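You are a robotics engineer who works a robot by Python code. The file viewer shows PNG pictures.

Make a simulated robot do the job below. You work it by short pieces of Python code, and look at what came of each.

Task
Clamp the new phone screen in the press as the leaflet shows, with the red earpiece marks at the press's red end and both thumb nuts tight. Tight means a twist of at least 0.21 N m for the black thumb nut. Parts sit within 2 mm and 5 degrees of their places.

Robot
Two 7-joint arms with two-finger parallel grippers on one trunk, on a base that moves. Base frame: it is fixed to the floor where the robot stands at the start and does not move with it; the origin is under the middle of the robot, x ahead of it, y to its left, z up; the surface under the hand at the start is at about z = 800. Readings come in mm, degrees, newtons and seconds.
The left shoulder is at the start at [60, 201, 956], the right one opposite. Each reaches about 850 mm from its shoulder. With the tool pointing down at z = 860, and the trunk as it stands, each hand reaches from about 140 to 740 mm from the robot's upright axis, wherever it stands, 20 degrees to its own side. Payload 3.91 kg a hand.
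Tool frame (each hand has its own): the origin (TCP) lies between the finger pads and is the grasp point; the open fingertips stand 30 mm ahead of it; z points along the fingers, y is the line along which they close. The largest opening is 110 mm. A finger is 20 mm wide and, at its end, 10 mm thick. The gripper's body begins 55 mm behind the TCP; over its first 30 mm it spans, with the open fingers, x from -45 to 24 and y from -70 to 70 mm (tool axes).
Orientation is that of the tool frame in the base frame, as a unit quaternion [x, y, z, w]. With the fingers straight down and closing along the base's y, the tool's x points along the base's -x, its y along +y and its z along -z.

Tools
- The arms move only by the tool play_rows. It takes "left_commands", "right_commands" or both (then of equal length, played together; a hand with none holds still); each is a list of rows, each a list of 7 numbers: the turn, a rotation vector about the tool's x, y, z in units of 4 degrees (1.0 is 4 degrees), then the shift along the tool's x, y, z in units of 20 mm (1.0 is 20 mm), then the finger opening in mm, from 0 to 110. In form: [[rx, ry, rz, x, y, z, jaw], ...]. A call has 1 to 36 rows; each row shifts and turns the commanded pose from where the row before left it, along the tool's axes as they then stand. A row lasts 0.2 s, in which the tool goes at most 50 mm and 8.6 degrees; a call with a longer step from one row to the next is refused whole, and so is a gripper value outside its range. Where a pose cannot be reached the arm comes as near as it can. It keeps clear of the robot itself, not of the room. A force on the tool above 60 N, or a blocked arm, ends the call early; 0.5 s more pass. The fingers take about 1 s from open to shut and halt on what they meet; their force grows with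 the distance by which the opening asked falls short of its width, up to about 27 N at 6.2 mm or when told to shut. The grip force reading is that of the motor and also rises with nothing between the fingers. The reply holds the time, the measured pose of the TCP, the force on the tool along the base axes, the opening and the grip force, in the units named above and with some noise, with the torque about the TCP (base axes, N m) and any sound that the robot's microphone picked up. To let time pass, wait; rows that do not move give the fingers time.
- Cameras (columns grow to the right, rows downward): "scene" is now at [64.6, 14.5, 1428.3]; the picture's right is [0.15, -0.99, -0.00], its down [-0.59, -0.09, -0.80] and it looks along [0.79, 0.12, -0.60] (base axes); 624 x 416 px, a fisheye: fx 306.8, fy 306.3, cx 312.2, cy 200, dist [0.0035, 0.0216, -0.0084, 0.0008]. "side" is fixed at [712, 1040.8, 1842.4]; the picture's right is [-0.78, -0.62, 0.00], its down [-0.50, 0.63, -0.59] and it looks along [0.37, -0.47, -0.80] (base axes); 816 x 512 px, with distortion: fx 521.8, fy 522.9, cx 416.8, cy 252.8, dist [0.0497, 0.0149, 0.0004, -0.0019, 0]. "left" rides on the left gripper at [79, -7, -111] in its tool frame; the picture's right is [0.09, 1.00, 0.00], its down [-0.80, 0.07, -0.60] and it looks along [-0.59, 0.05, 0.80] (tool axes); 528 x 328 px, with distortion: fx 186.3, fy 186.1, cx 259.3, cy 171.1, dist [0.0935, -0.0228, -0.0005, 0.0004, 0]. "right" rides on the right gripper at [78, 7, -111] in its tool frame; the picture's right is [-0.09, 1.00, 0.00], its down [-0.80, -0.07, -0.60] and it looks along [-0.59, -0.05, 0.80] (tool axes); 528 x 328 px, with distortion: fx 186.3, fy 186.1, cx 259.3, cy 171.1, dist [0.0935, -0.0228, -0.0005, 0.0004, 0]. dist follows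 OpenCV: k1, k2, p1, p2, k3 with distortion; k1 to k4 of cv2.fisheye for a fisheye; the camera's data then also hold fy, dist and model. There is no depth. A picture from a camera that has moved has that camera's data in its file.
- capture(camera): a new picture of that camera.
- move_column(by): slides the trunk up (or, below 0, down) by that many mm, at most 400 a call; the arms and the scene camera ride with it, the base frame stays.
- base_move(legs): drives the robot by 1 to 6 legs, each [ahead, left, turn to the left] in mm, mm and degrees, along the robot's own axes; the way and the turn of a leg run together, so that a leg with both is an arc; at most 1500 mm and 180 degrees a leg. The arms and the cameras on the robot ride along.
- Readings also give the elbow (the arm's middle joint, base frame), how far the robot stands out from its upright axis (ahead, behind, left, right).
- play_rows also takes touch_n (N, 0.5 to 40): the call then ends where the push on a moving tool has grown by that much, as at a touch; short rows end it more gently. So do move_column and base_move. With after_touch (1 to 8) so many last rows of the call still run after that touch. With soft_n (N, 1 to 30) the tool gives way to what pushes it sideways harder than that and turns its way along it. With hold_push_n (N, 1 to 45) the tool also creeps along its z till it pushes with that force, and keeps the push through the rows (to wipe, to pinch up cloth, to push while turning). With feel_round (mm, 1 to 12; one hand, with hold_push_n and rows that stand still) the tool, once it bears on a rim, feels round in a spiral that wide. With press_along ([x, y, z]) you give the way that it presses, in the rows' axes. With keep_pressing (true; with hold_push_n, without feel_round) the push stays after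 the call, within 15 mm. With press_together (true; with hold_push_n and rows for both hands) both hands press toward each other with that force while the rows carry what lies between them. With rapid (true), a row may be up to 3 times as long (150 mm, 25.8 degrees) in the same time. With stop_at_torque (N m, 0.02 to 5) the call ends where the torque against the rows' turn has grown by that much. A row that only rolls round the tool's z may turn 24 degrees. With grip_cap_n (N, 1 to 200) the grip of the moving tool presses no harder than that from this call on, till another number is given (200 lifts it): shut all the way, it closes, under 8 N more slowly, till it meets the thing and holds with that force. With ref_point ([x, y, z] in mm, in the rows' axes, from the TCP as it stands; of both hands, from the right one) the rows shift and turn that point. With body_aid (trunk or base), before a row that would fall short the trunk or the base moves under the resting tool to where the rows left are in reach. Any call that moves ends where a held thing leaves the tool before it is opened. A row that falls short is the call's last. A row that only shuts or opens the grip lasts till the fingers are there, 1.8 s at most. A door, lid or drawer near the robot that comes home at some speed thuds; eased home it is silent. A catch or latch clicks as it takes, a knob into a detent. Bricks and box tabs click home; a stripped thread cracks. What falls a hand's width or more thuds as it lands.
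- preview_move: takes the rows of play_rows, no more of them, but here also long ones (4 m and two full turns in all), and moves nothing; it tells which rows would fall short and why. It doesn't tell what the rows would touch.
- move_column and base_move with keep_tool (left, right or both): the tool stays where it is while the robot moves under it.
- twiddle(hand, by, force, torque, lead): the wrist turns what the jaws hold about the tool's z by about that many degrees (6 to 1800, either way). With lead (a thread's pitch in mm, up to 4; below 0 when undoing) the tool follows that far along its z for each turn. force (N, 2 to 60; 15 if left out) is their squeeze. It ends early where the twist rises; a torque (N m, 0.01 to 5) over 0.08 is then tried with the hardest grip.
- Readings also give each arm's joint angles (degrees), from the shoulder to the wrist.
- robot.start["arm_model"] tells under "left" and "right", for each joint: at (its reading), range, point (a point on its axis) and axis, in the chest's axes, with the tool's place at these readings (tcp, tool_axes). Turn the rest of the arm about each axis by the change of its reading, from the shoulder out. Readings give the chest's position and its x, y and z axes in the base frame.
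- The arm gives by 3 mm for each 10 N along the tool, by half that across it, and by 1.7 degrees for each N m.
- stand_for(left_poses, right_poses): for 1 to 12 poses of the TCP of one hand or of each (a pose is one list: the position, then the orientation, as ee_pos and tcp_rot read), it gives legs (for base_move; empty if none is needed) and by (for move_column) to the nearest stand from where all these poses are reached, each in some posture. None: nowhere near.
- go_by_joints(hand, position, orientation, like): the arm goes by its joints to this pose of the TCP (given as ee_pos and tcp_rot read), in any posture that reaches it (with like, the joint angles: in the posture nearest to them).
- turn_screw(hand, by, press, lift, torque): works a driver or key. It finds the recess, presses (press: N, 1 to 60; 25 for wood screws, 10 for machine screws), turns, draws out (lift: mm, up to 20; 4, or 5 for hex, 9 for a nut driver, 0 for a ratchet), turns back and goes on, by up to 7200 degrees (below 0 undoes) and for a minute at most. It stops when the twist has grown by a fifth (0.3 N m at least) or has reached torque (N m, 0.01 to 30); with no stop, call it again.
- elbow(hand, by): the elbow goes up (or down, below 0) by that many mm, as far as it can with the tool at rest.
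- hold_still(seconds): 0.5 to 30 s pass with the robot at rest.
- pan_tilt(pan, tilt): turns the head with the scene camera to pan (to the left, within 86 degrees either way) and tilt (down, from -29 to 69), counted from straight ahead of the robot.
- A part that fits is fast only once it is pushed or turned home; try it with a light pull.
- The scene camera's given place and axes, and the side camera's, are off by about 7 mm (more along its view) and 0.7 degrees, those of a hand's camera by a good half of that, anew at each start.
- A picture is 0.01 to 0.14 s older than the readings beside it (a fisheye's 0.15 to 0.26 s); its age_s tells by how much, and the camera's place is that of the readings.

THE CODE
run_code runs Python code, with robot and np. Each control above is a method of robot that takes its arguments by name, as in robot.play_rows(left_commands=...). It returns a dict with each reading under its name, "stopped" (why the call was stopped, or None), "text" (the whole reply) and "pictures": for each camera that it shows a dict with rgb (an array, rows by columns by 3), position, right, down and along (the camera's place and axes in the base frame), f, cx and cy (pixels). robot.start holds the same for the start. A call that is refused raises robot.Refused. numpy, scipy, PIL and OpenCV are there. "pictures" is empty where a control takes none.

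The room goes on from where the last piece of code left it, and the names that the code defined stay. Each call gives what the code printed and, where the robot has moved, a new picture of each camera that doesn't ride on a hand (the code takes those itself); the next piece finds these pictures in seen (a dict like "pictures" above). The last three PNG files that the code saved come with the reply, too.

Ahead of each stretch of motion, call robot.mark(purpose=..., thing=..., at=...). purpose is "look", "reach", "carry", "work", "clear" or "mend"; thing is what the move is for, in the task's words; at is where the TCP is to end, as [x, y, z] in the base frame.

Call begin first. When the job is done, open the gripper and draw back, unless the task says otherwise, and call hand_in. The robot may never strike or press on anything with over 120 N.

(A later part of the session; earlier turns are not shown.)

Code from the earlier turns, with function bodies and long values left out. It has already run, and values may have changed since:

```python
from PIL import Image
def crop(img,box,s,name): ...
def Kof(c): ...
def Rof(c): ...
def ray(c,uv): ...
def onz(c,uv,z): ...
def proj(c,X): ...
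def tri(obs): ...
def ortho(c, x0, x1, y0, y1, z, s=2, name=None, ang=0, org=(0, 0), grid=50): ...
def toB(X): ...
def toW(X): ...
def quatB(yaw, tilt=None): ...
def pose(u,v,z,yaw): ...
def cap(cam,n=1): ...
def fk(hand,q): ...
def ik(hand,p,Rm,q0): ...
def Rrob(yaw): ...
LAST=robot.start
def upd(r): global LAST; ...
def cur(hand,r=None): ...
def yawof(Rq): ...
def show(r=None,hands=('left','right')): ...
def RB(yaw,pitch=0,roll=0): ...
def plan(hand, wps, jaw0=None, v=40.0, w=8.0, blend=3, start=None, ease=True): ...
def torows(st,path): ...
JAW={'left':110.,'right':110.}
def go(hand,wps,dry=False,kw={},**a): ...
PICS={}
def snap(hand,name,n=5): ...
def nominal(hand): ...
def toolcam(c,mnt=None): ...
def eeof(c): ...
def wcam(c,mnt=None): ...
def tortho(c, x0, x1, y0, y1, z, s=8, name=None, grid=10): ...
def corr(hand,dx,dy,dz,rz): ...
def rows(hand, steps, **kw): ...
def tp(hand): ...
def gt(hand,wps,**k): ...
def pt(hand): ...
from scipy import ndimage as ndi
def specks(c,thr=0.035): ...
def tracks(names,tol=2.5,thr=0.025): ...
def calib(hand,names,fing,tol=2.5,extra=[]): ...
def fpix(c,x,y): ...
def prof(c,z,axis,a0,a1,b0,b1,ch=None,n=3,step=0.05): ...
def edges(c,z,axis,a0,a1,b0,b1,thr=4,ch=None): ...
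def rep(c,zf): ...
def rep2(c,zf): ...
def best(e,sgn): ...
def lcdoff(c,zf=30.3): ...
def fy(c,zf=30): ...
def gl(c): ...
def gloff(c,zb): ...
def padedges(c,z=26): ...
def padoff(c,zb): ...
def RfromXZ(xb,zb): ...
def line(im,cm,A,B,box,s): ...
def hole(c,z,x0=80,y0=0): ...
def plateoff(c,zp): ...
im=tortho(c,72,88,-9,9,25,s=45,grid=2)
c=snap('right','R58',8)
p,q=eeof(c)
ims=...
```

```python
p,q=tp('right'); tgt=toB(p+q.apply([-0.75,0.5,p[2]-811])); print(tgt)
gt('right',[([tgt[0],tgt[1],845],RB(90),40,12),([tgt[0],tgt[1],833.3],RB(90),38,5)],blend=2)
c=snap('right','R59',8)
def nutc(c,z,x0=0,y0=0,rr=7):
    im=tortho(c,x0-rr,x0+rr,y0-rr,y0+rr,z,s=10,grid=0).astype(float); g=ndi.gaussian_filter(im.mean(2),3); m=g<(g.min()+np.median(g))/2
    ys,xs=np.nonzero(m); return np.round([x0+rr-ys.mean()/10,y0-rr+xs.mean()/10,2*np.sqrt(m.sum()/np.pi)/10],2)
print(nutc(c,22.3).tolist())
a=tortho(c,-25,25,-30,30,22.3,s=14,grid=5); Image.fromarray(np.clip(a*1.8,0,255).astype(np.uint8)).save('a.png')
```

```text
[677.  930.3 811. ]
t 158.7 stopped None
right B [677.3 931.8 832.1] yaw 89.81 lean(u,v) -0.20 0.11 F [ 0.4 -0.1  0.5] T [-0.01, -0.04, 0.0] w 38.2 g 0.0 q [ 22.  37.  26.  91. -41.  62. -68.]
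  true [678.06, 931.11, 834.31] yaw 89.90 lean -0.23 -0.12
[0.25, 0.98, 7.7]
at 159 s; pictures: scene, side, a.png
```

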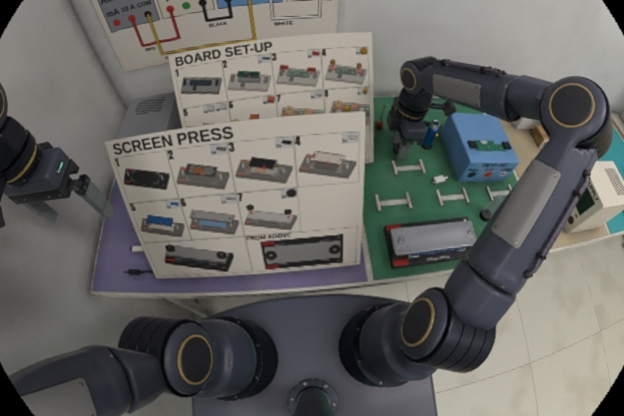

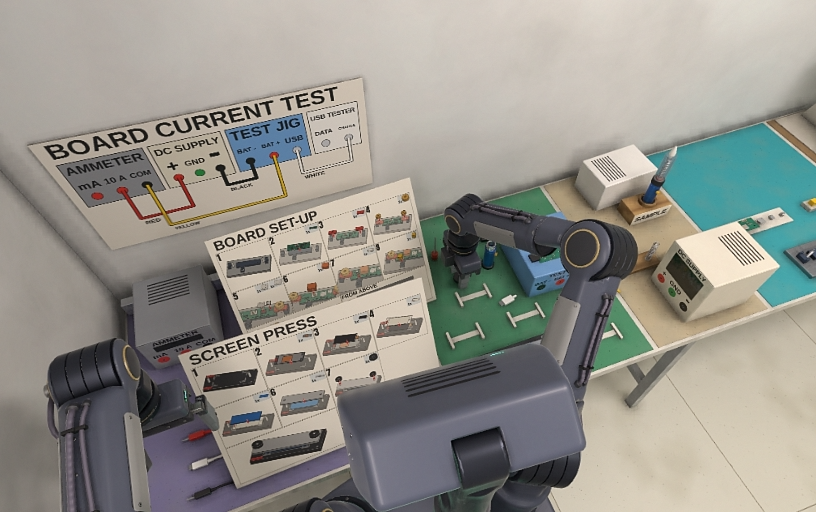

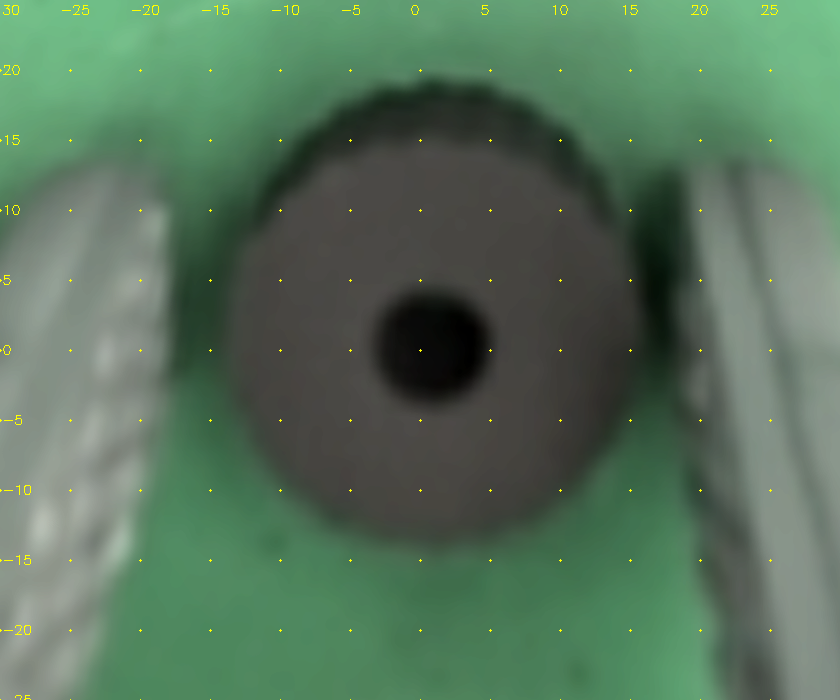

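```python
r=rows('right',[(0,0,0,0,0)],grip_cap_n=16); pt('right')
c=snap('right','R60',6); print(nutc(c,22.3).tolist())
robot.mark(purpose='carry',thing='first thumb nut',at=list(toW([429,832,880])))
gt('right',[([678,930,935],RB(90),0,25),([640,915,965],RB(90),0),([445,840,955],RB(90),0,34),([429,832,930],RB(90),0,18),([429,832,890],RB(90),0,12)])
c=snap('right','R61',10); p,q=eeof(c); print(nutc(c,22.3).tolist())
crop(c['rgb'],(130,0,400,210),5,'b.png')
tortho(c,-40,35,-52,52,p[2]-832,s=12,grid=5,name='a.png');
```

```text
t 159.5 stopped None
right B [676.8 932.1 831.9] yaw 89.81 lean(u,v) -0.36 0.07 F [ 0.4 -0.1  0.5] T [-0.03, 0.02, -0.01] w 29.0 g 15.7 q [ 22.  37.  26.  91. -41.  62. -68.]
  true [677.64, 931.37, 834.1] yaw 89.90 lean -0.37 -0.11
[0.09, -0.13, 7.63]
t 164.0 stopped None
right B [429.4 831.6 887. ] yaw 90.32 lean(u,v) 0.21 0.14 F [ 1.5 -0.3 -0.3] T [-0.02, -0.01, -0.02] w 29.0 g 15.3 q [  44.  -10.   15.  128.  -19.   52. -109.]
  true [428.77, 831.68, 888.38] yaw 90.31 lean 0.15 -0.10
[-0.45, -0.24, 7.19]
at 164 s; pictures: scene, side, b.png, a.png
```

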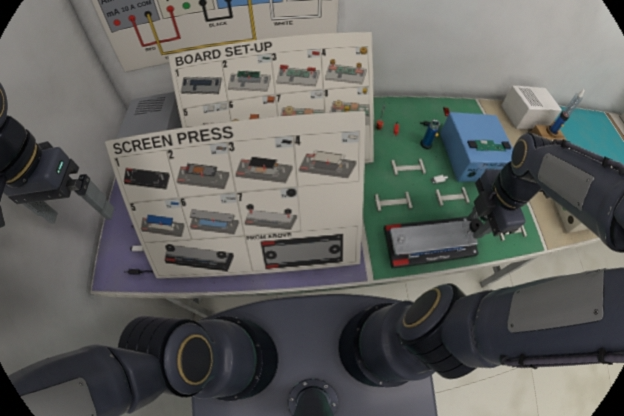

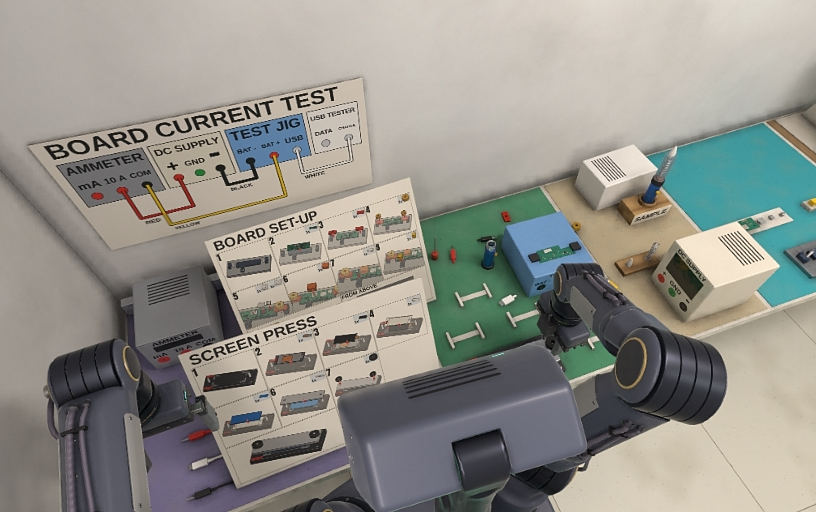

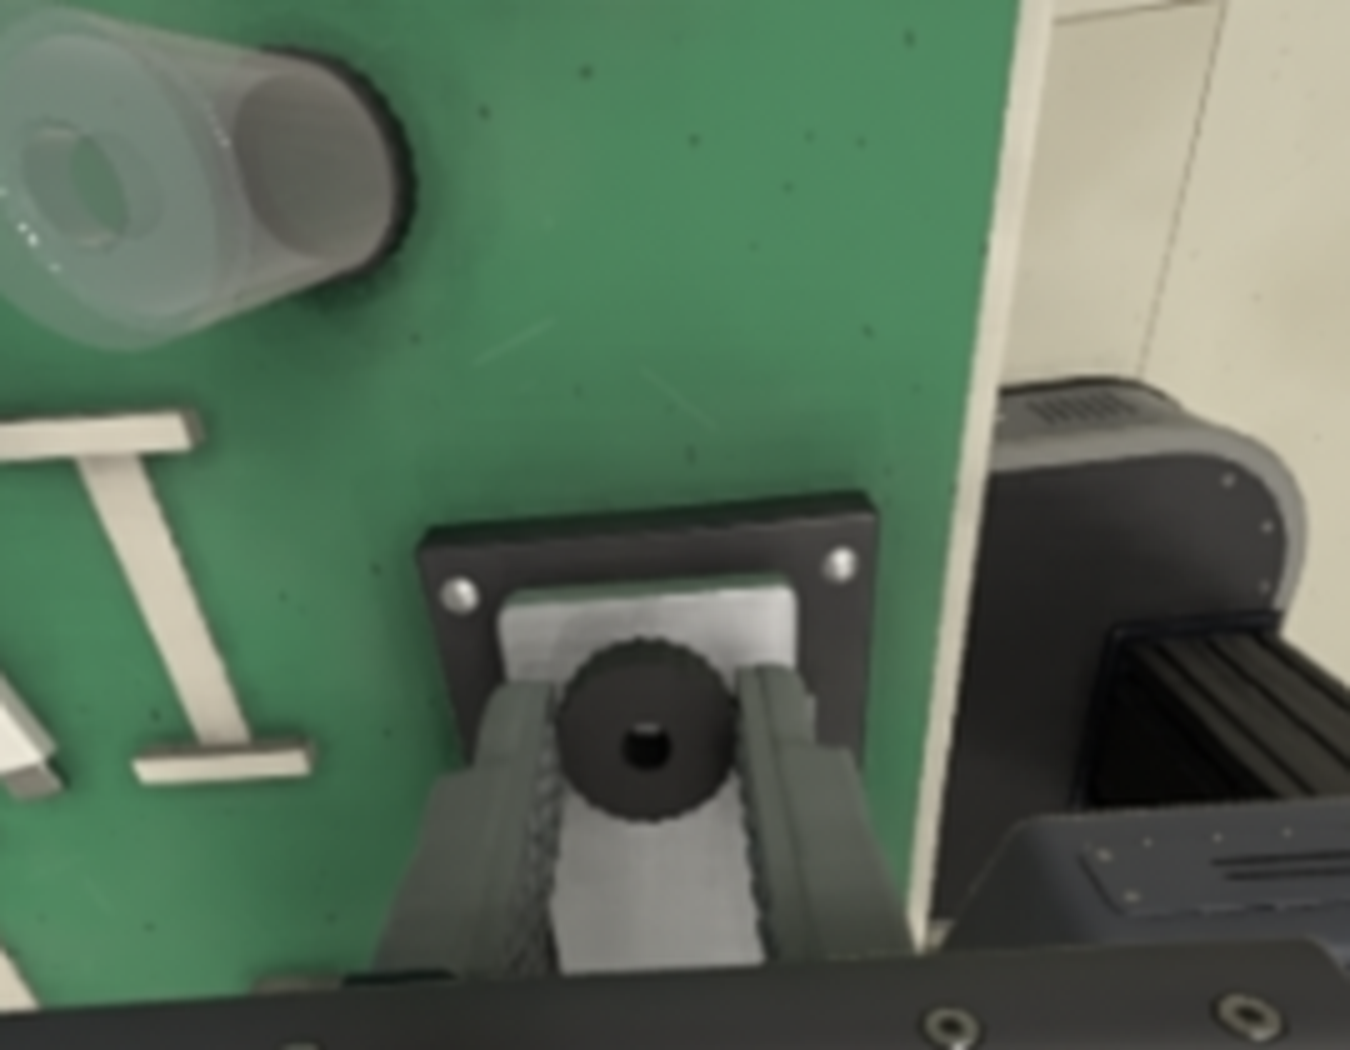

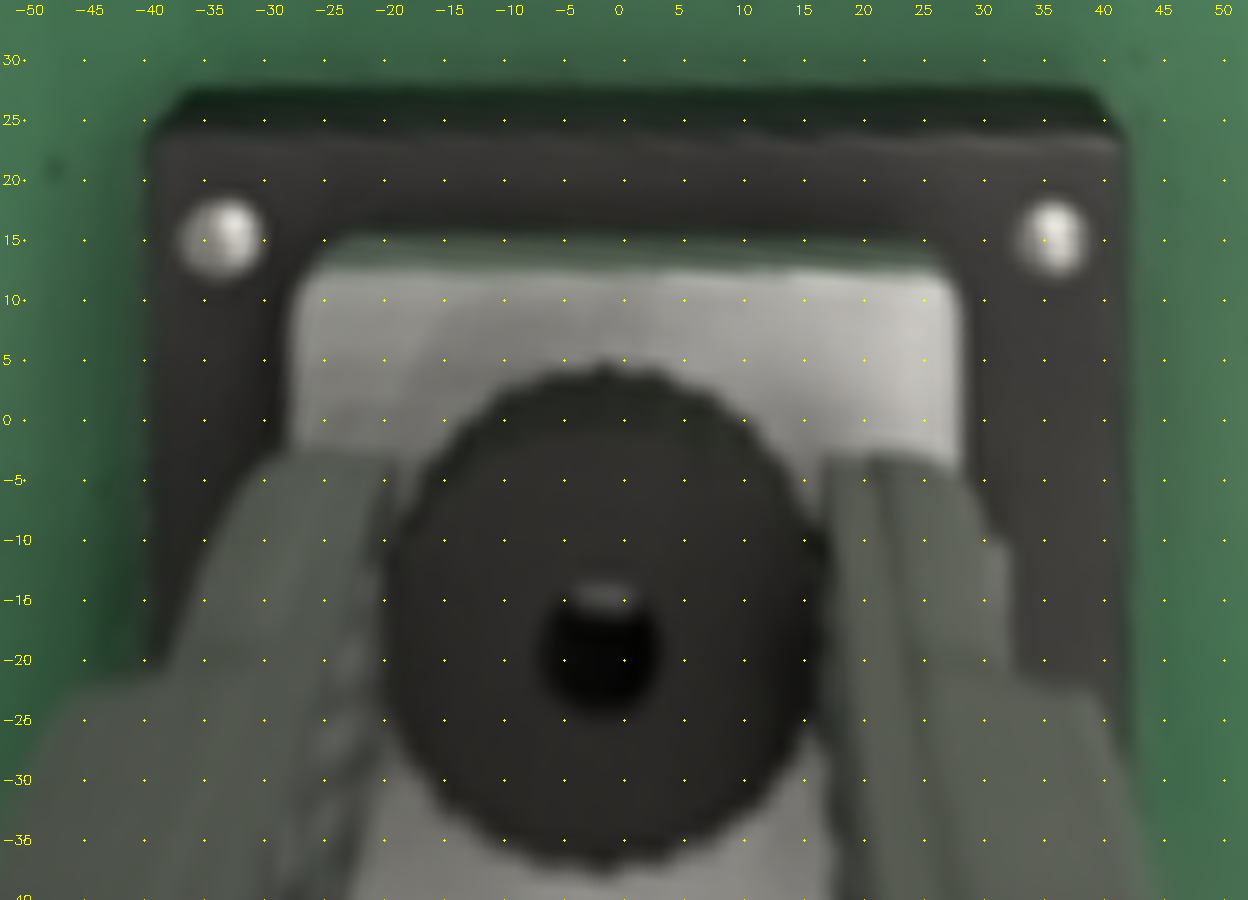

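```python
r=rows('right',[(-0.2,0.22,1.5,0,0)]*2+[(0,0,1.0,0,0)]*22,touch_n=3,soft_n=1.5); pt('right'); print(r['text'][-330:])
c=snap('right','R62',10); p,q=eeof(c); print(nutc(c,22.3).tolist())
crop(c['rgb'],(200,80,320,180),9,'b.png')
tortho(c,-40,35,-52,52,p[2]-832,s=12,grid=5,name='a.png');
```

```text
t 166.5 stopped stopped in row 11 (right hand): the force on the tool changed by as much as was asked; the commanded pose now lies on the row's line, as far along as the tool got
right B [427.8 832.3 877.5] yaw 90.32 lean(u,v) 0.21 0.14 F [-0.6  0.4  0.6] T [0.02, -0.02, 0.02] w 29.0 g 15.1 q [  44.   -8.   15.  129.  -20.   50. -108.]
  true [429.21, 831.34, 879.51] yaw 90.31 lean 0.22 -0.01
, 462.0]
chest position: [768.1, 923.7, 954.6]
chest axes: [[0.8563, -0.5165, -0.0003], [0.5165, 0.8563, -0.0001], [0.0003, -0.0001, 1.0]]
head pan, tilt: [-4.9, 60.1]
stopped in row 11 (right hand): the force on the tool changed by as much as was asked; the commanded pose now lies on the row's line, as far along as the tool got
[-0.3, -0.24, 7.38]
at 166 s; pictures: scene, side, b.png, a.png
```

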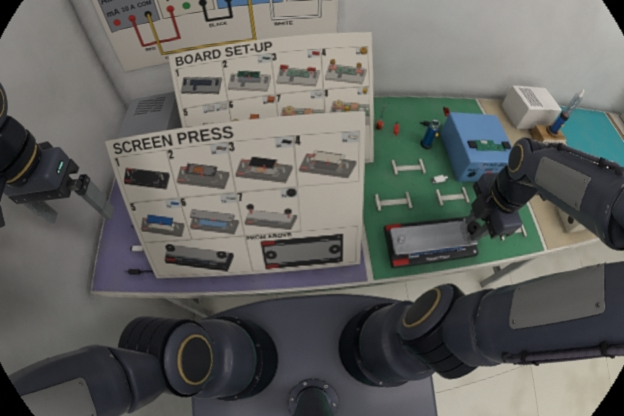

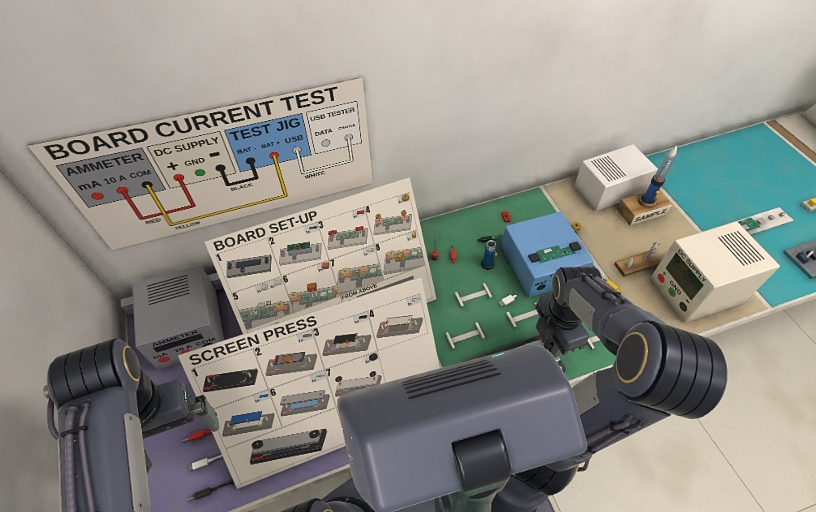

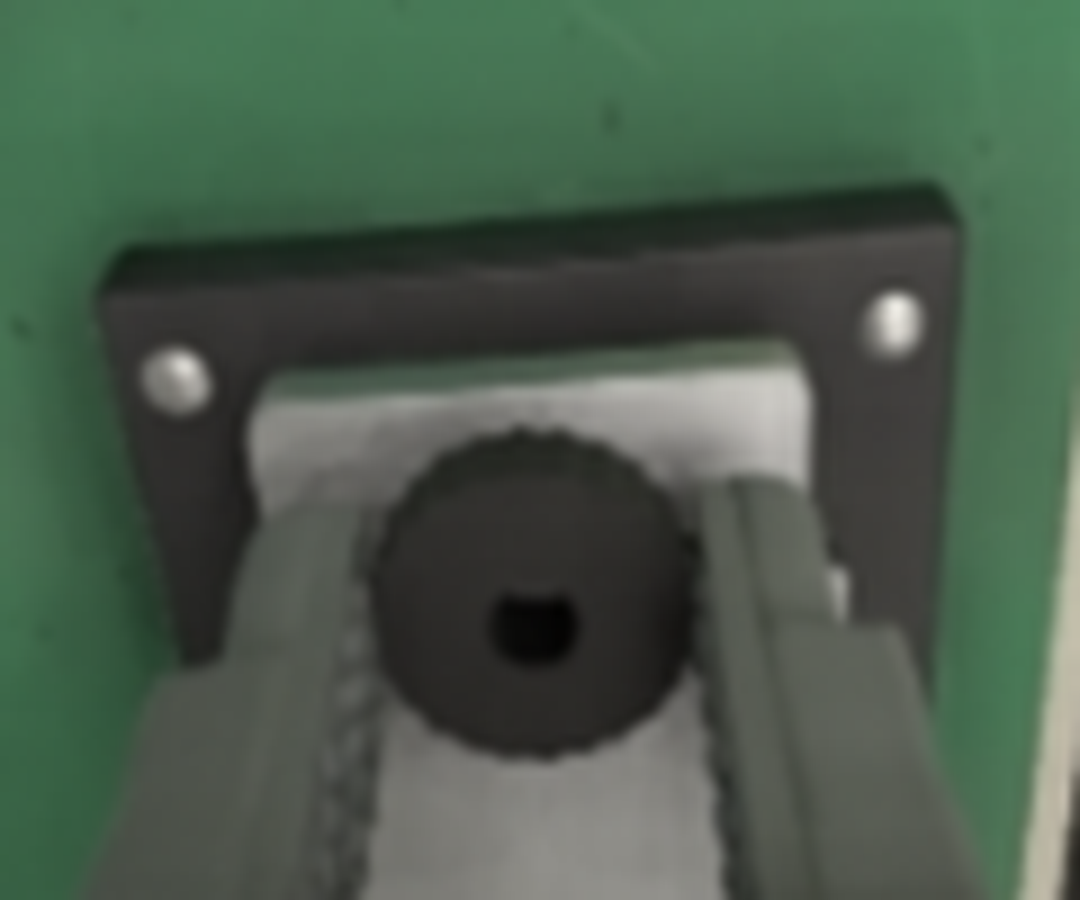

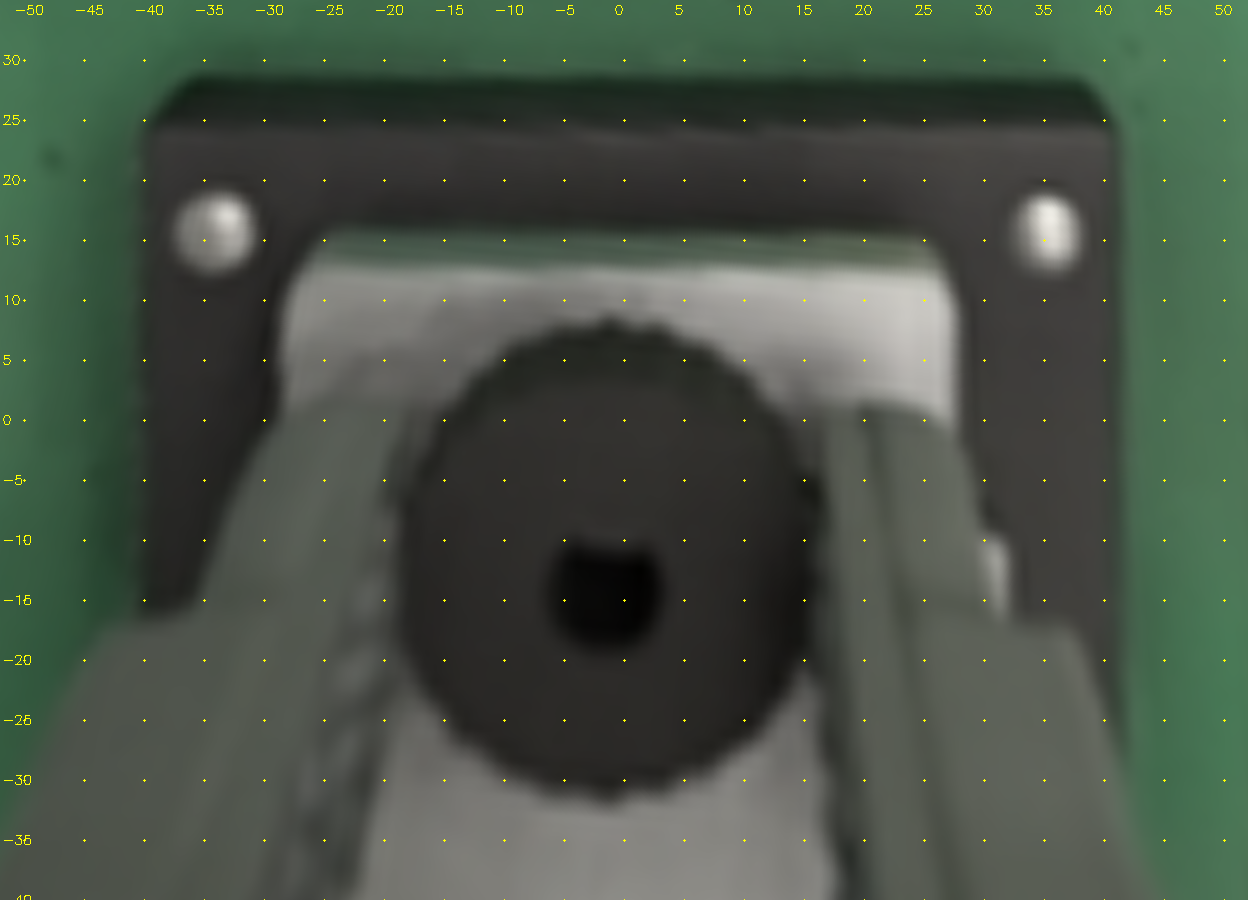

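```python
def studtop(c,b,t):
    w=wcam(c); B=onz(w,b,817); d=ray(w,t)[0]; p=w['position']; s=((B-p)[:2]@d[:2])/(d[:2]@d[:2]); return toB(B),toB(p+s*d)
print(studtop(PICS['R44'],(322+215/600*36-.5,125+500/800*40-.5),(322+432/600*36-.5,125+293/800*40-.5)))
def zplate(c):
    # height of the tool over the press from the spacing of its two screws
    p,q=eeof(c); z=p[2]-818; im=tortho(c,-2,22,-50,50,z,s=8,grid=0).astype(float).mean(2); o=[]
    for sl_ in (slice(40,150),slice(650,760)):
        g=im[:,sl_]; m=g>(np.median(g)+0.3*(g.max()-np.median(g))); ys,xs=np.nonzero(m); o.append((22-ys.mean()/8,-50+(xs.mean()+sl_.start)/8))
    return np.round(o,2).tolist()
print(zplate(PICS['R61']),zplate(PICS['R62']))
robot.mark(purpose='work',thing='first thumb nut, screwed down',at=list(toW([429,832,865])))
r=rows('right',[(0,0,0,0,0)]*2+[(0,0,0,10,0)]+[(0,0,0,20,0)]*11+[(0,0,0,10,0)],hold_push_n=3,stop_at_torque=0.15); pt('right'); print(r['text'][-420:])
c=snap('right','R63',10); p,q=eeof(c); print(nutc(c,22.3).tolist())
crop(c['rgb'],(170,60,350,200),7,'b.png')
```

```text
(array([428.3, 830.4, 817. ]), array([428.3, 830.2, 845. ]))
[[10.24, -36.61], [10.27, 38.35]] [[10.53, -37.43], [10.48, 38.05]]
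t 170.0 stopped None
right B [426.5 831.7 870.1] yaw -149.65 lean(u,v) -0.02 -0.41 F [-3.9 -3.6  3.7] T [-0.01, 0.05, 0.07] w 29.0 g 15.4 q [ 66.  -9.  34. 130. -17.  48. 128.]
  true [426.13, 830.38, 870.16] yaw -149.82 lean -0.08 -0.44
-9.0, 33.8, 129.8, -16.7, 47.7, 128.2]
right_elbow: [659.4, 671.9, 1285.1]
right joints allow a turn about the tool's z of: [100.0, -310.0]
trunk travel left (down, up): [-399.0, 191.0]
robot x, y, heading: [763.1, 923.2, -31.2]
stands out: [350.0, 287.0, 400.0, 420.0]
chest position: [767.7, 923.8, 954.7]
chest axes: [[0.8563, -0.5165, 0.0001], [0.5165, 0.8563, 0.0], [-0.0001, 0.0, 1.0]]
head pan, tilt: [-4.9, 60.1]
[-1.6, -0.47, 5.79]
at 170 s; pictures: scene, side, b.png
```

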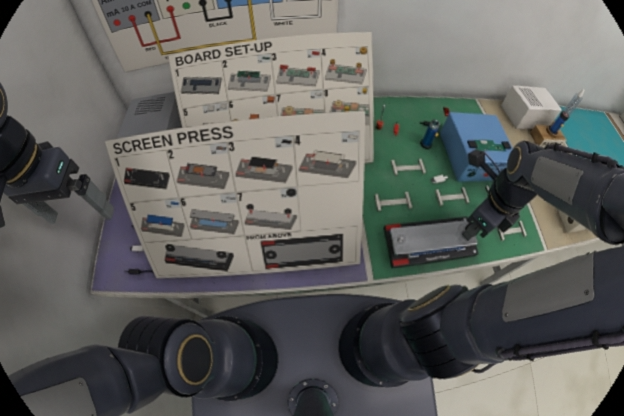

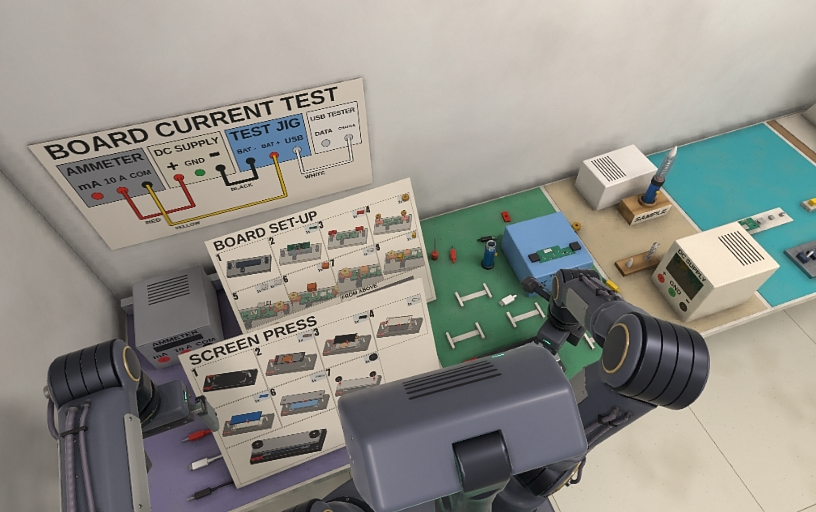

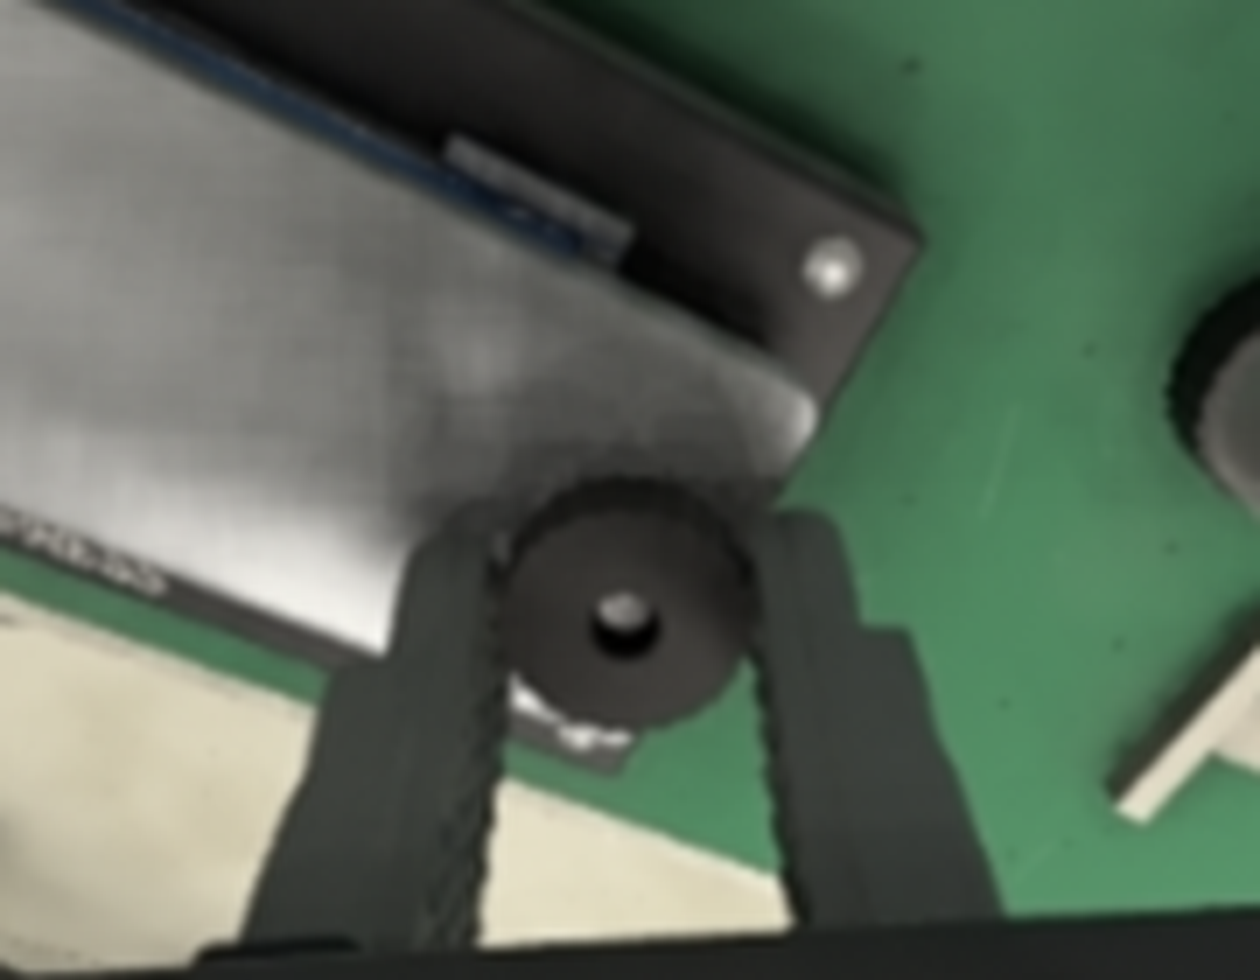

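```python
print(JAW)
show()
print(LAST['text'][-1500:])
```

```text
{'left': 110.0, 'right': 0}
t 170.0 stopped None
left B [ 417.8 1521.3 1070.9] yaw 0.40 lean(u,v) -0.14 0.08 F [0.6 0.3 0.9] T [0.0, -0.03, 0.0] w 110.2 g 0.1 q [ -5. -21.  -5. 106. -22.  95.  -2.]
right B [426.5 831.7 870.1] yaw -149.65 lean(u,v) -0.02 -0.41 F [-3.9 -3.6  3.7] T [-0.01, 0.05, 0.07] w 29.0 g 15.4 q [ 66.  -9.  34. 130. -17.  48. 128.]
clock: 170.0
left_ee_pos: [1151.1, 1078.8, 1070.9]
left_tcp_rot: [0.268, 0.963, 0.001, -0.001]
left_contact_force: [0.7, -0.1, 0.9]
left_torque: [0.0, -0.03, 0.0]
left_gripper_width: 110.2
left_grasp_force: 0.1
left_joint angles: [-5.0, -21.2, -5.2, 105.5, -22.0, 95.3, -1.9]
left_elbow: [879.0, 1229.6, 1248.8]
right_ee_pos: [798.2, 486.3, 870.1]
right_tcp_rot: [1.0, -0.01, -0.002, 0.003]
right_contact_force: [-5.2, -1.0, 3.7]
right_torque: [-0.01, 0.05, 0.07]
right_gripper_width: 29.0
right_grasp_force: 15.4
right_joint angles: [66.1, -9.0, 33.8, 129.8, -16.7, 47.7, 128.2]
right_elbow: [659.4, 671.9, 1285.1]
right joints allow a turn about the tool's z of: [100.0, -310.0]
trunk travel left (down, up): [-399.0, 191.0]
robot x, y, heading: [763.1, 923.2, -31.2]
stands out: [350.0, 287.0, 400.0, 420.0]
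chest position: [767.7, 923.8, 954.7]
chest axes: [[0.8563, -0.5165, 0.0001], [0.5165, 0.8563, 0.0], [-0.0001, 0.0, 1.0]]
head pan, tilt: [-4.9, 60.1]
at 170 s; pictures: none, as the robot has not moved
```

```python
c=snap('right','Rn',4)
Image.fromarray(c['rgb']).resize((1056,656),Image.LANCZOS).save('a.png')
s=cap('scene',4); Image.fromarray(s['rgb']).resize((1248,832),Image.LANCZOS).save('b.png')
l=snap('left','Ln',4); Image.fromarray(l['rgb']).resize((1056,656),Image.LANCZOS).save('c.png')
print(list(PICS))
```

```text
['R1', 'L1', 'R2', 'R0', 'R3', 'R4', 'R5', 'R6', 'R7', 'R8', 'L2', 'R9', 'R10', 'R11', 'R12', 'R13', 'R14', 'R15', 'R16', 'R17', 'R18', 'R19', 'R20', 'R21', 'R22', 'R23', 'R24', 'R25', 'R26', 'R27', 'R28', 'R29', 'R30', 'R31', 'R32', 'R33', 'R34', 'R35', 'R36', 'R37', 'R38', 'R39', 'R40', 'R41', 'R42', 'R43', 'R44', 'R45', 'R46', 'R47', 'R48', 'R49', 'L3', 'R50', 'R51', 'R52', 'R53', 'R54', 'R55', 'R56', 'R57', 'R58', 'R59', 'R60', 'R61', 'R62', 'R63', 'Rn', 'Ln']
at 170 s; pictures: a.png, b.png, c.png
```

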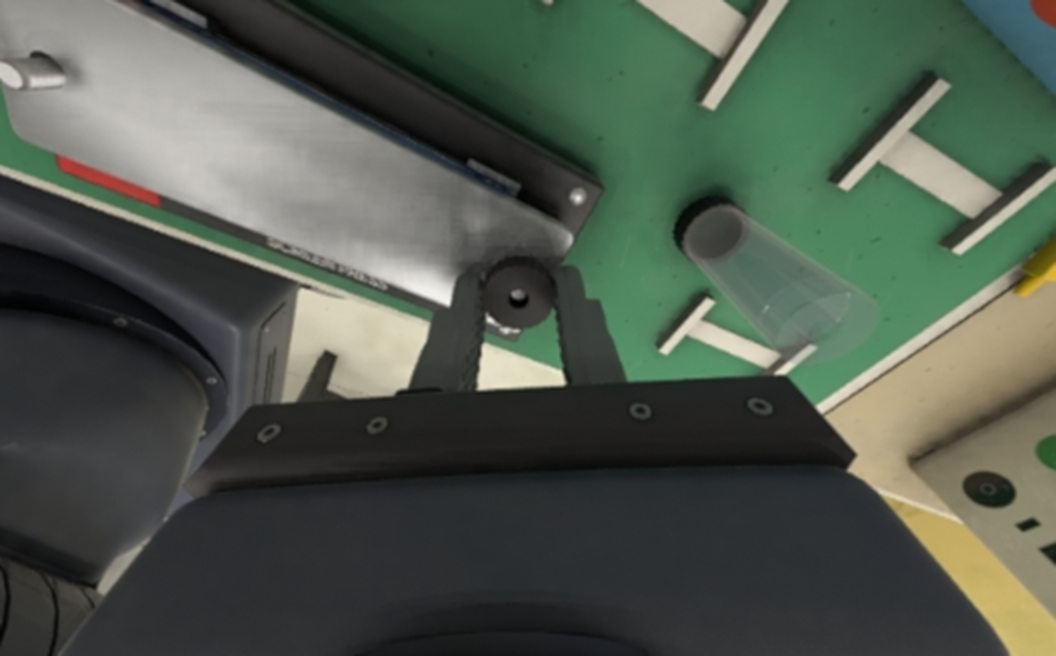

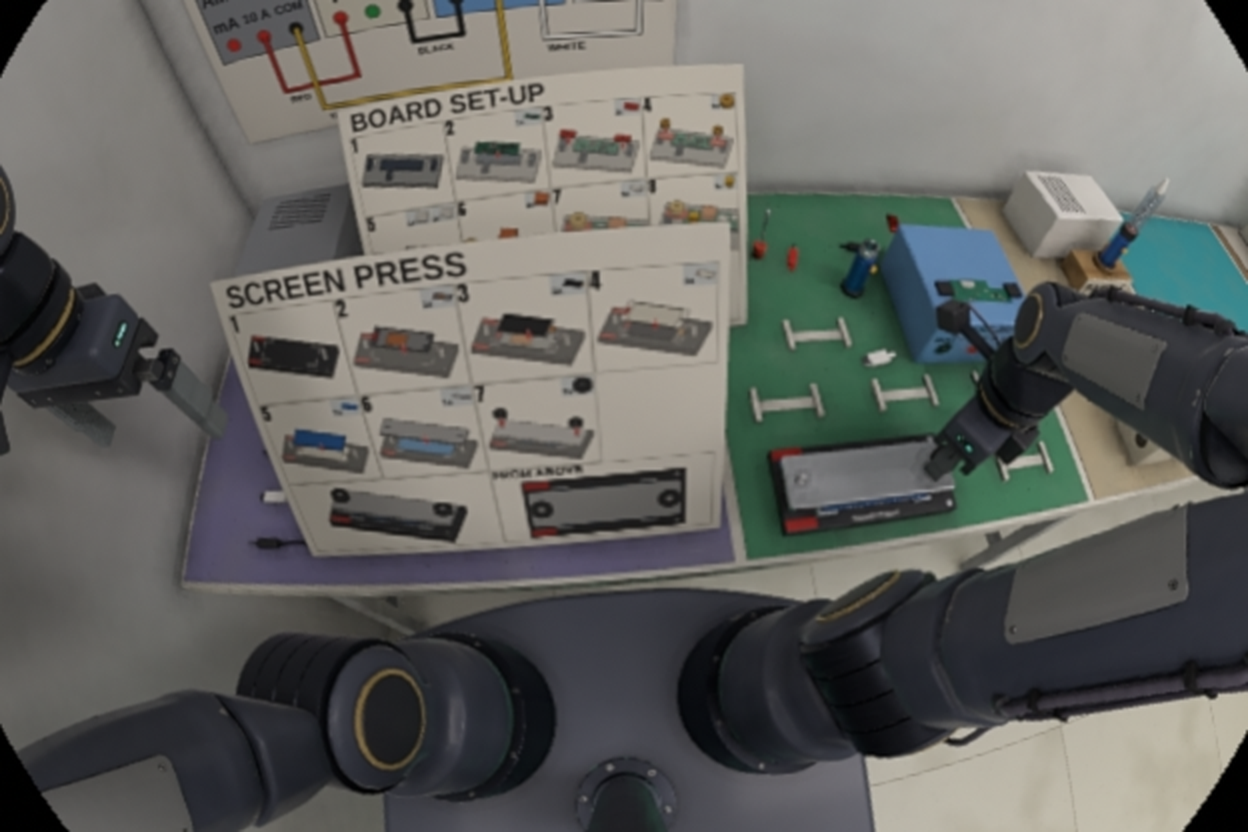

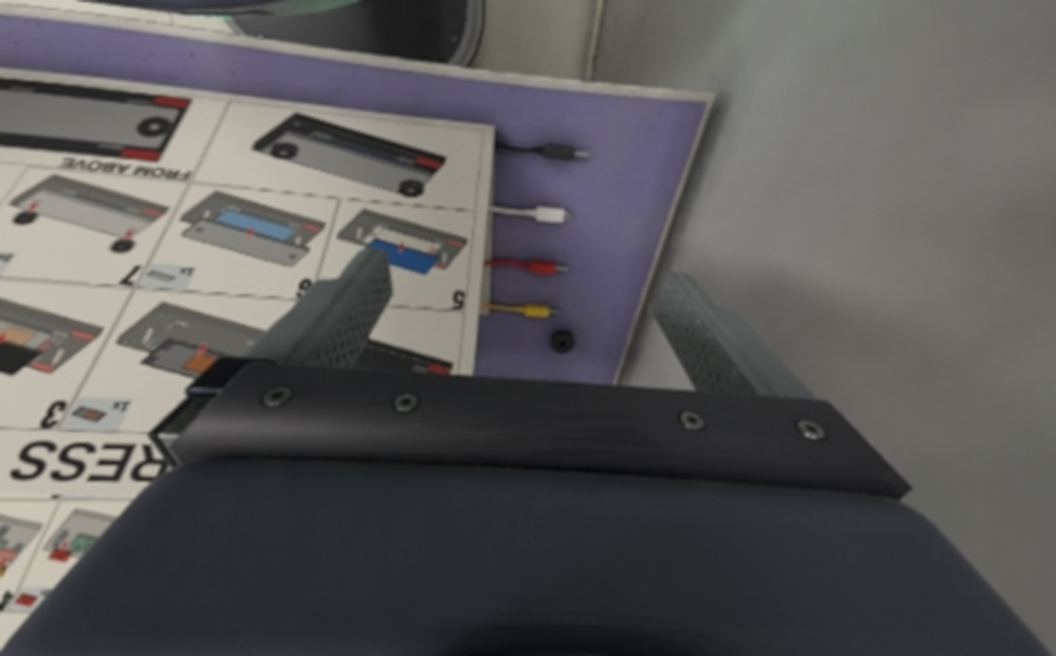

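```python
c=PICS['Rn']; print('nut in tool',nutc(c,22.5))
robot.mark(purpose='work',thing='black thumb nut (right stud)',at=list(toW([426.2,831.2,866])))
p,q=cur('right'); d=q.inv().apply(toW([-0.5,-0.45,0]))
rows('right',[(d[0],d[1],0,0,0)])
r=upd(robot.twiddle(hand='right',by=720,force=12,torque=0.06,lead=1.25))
print(r['text']); show(r,('right',)); pt('right')
c=snap('right','R64',4)
Image.fromarray(c['rgb']).resize((1056,656),Image.LANCZOS).save('a.png')
tortho(c,-30,30,-35,35,22.5,s=10,name='b.png')
```

```text
nut in tool [-1.7 -0.5  5.8]
t 170.3 stopped None
right B [426.5 831.7 870.1] yaw -149.88 lean(u,v) 0.04 -0.51 F [-1.5 -3.4  3.6] T [0.03, 0.06, 0.03] w 28.9 g 15.5 q [ 66.  -9.  34. 130. -17.  48. 128.]
clock: 220.9
left_ee_pos: [1151.7, 1078.6, 1070.8]
left_tcp_rot: [0.268, 0.963, 0.001, -0.001]
left_contact_force: [-0.4, 0.1, 0.6]
left_mean force: [0.22, -0.3, -0.12]
left_torque: [-0.01, -0.01, 0.03]
left_gripper_width: 110.2
left_grasp_force: 0.0
left_joint angles: [-5.0, -21.2, -5.2, 105.5, -22.0, 95.3, -1.9]
left_elbow: [882.5, 1229.1, 1246.5]
right_ee_pos: [799.9, 486.2, 868.2]
right_tcp_rot: [1.0, -0.016, -0.003, 0.005]
right_contact_force: [0.5, 0.5, 0.2]
right_mean force: [0.0, -0.1, -0.24]
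right_torque: [0.0, 0.01, -0.01]
right_gripper_width: 45.0
right_grasp_force: 0.0
right_joint angles: [75.9, -9.8, 42.8, 130.1, -14.6, 46.6, 126.9]
right_elbow: [672.0, 677.0, 1287.5]
trunk travel left (down, up): [-399.0, 191.0]
robot x, y, heading: [763.1, 923.2, -31.2]
stands out: [351.0, 287.0, 400.0, 419.0]
chest position: [768.2, 923.6, 954.6]
chest axes: [[0.8563, -0.5165, -0.0004], [0.5165, 0.8563, -0.0001], [0.0004, -0.0002, 1.0]]
head pan, tilt: [-4.9, 60.1]
fingers rolled: 720.0
strokes: 5
t 220.9 stopped None
right B [428.  832.5 868.2] yaw -150.33 lean(u,v) -0.00 -0.67 F [0.2 0.7 0.2] T [0.0, 0.01, -0.01] w 45.0 g 0.0 q [ 76. -10.  43. 130. -15.  47. 127.]
  true [428.77, 829.93, 868.62] yaw -150.23 lean 0.10 -0.58
at 221 s; pictures: scene, side, a.png, b.png
```

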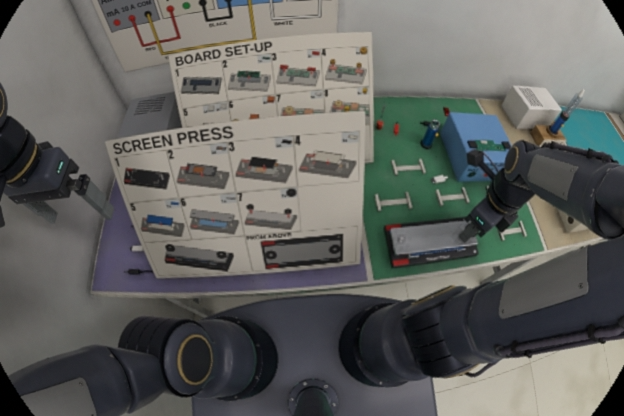

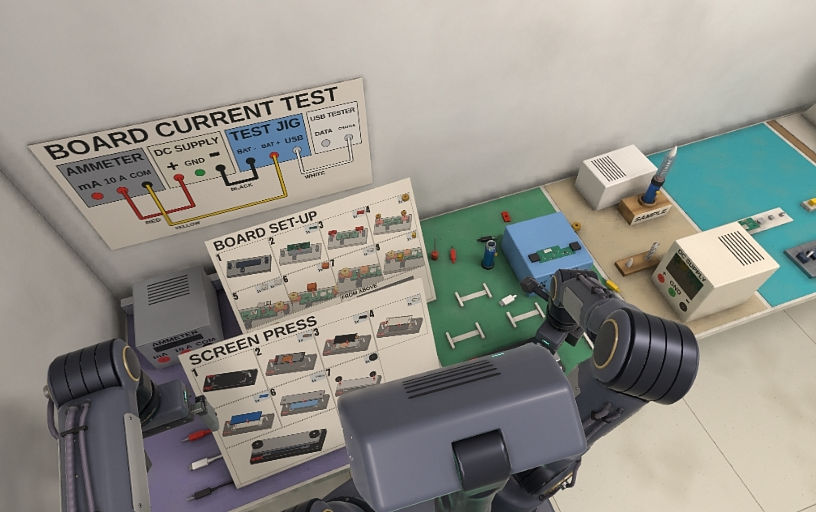

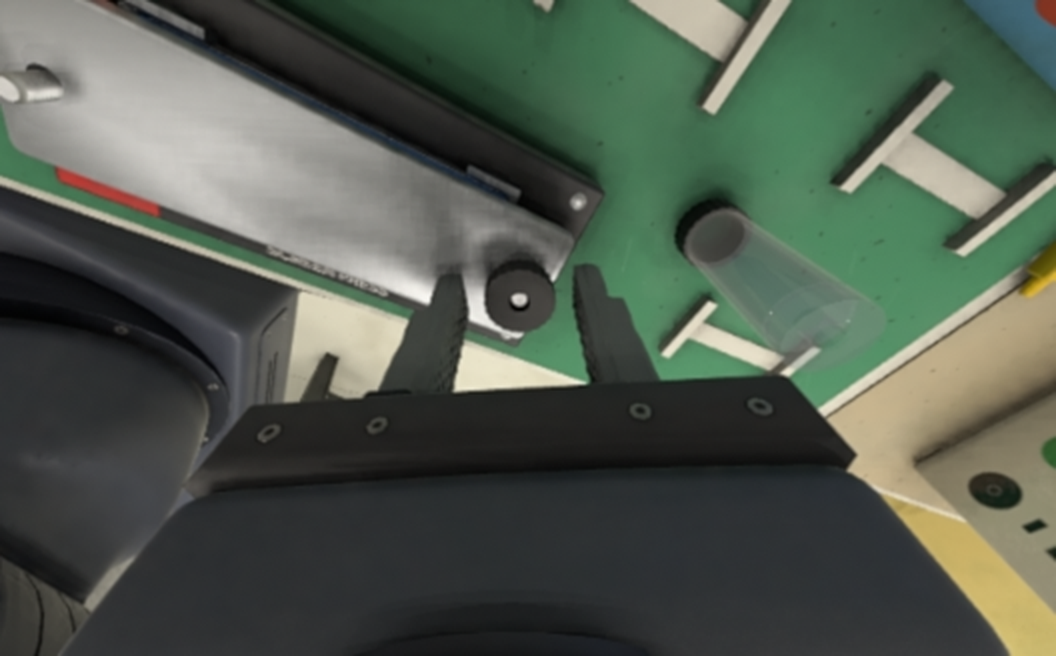

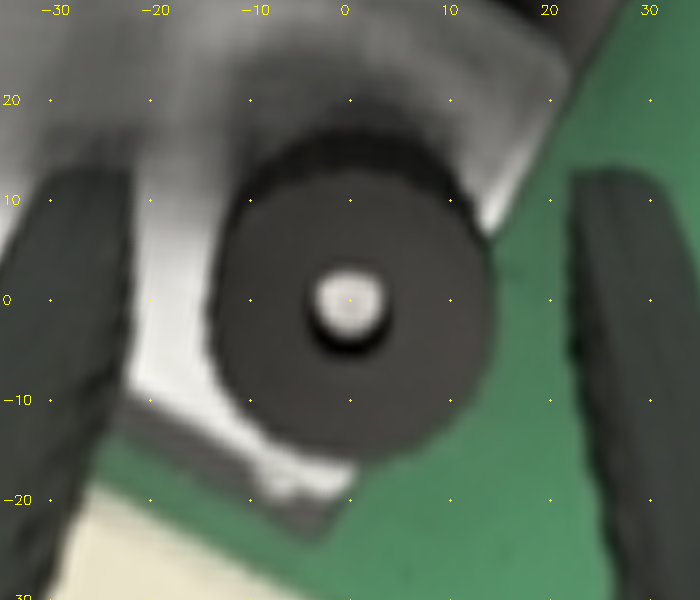

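```python
a=tortho(PICS['Rn'],-22,24,-20,20,22.5,s=14); c=snap('right','R64',8); b=tortho(c,-22,24,-20,20,22.5,s=14)
Image.fromarray(np.hstack([a,b])).save('a.png')
a=np.clip(a.astype(float)*2.2,0,255).astype(np.uint8); b=np.clip(b.astype(float)*2.2,0,255).astype(np.uint8)
Image.fromarray(np.hstack([a,b])).save('b.png')
s=cap('scene',8); crop(s['rgb'],(430,200,500,260),12,'c.png')
```

```text
at 221 s; pictures: a.png, b.png, c.png
```

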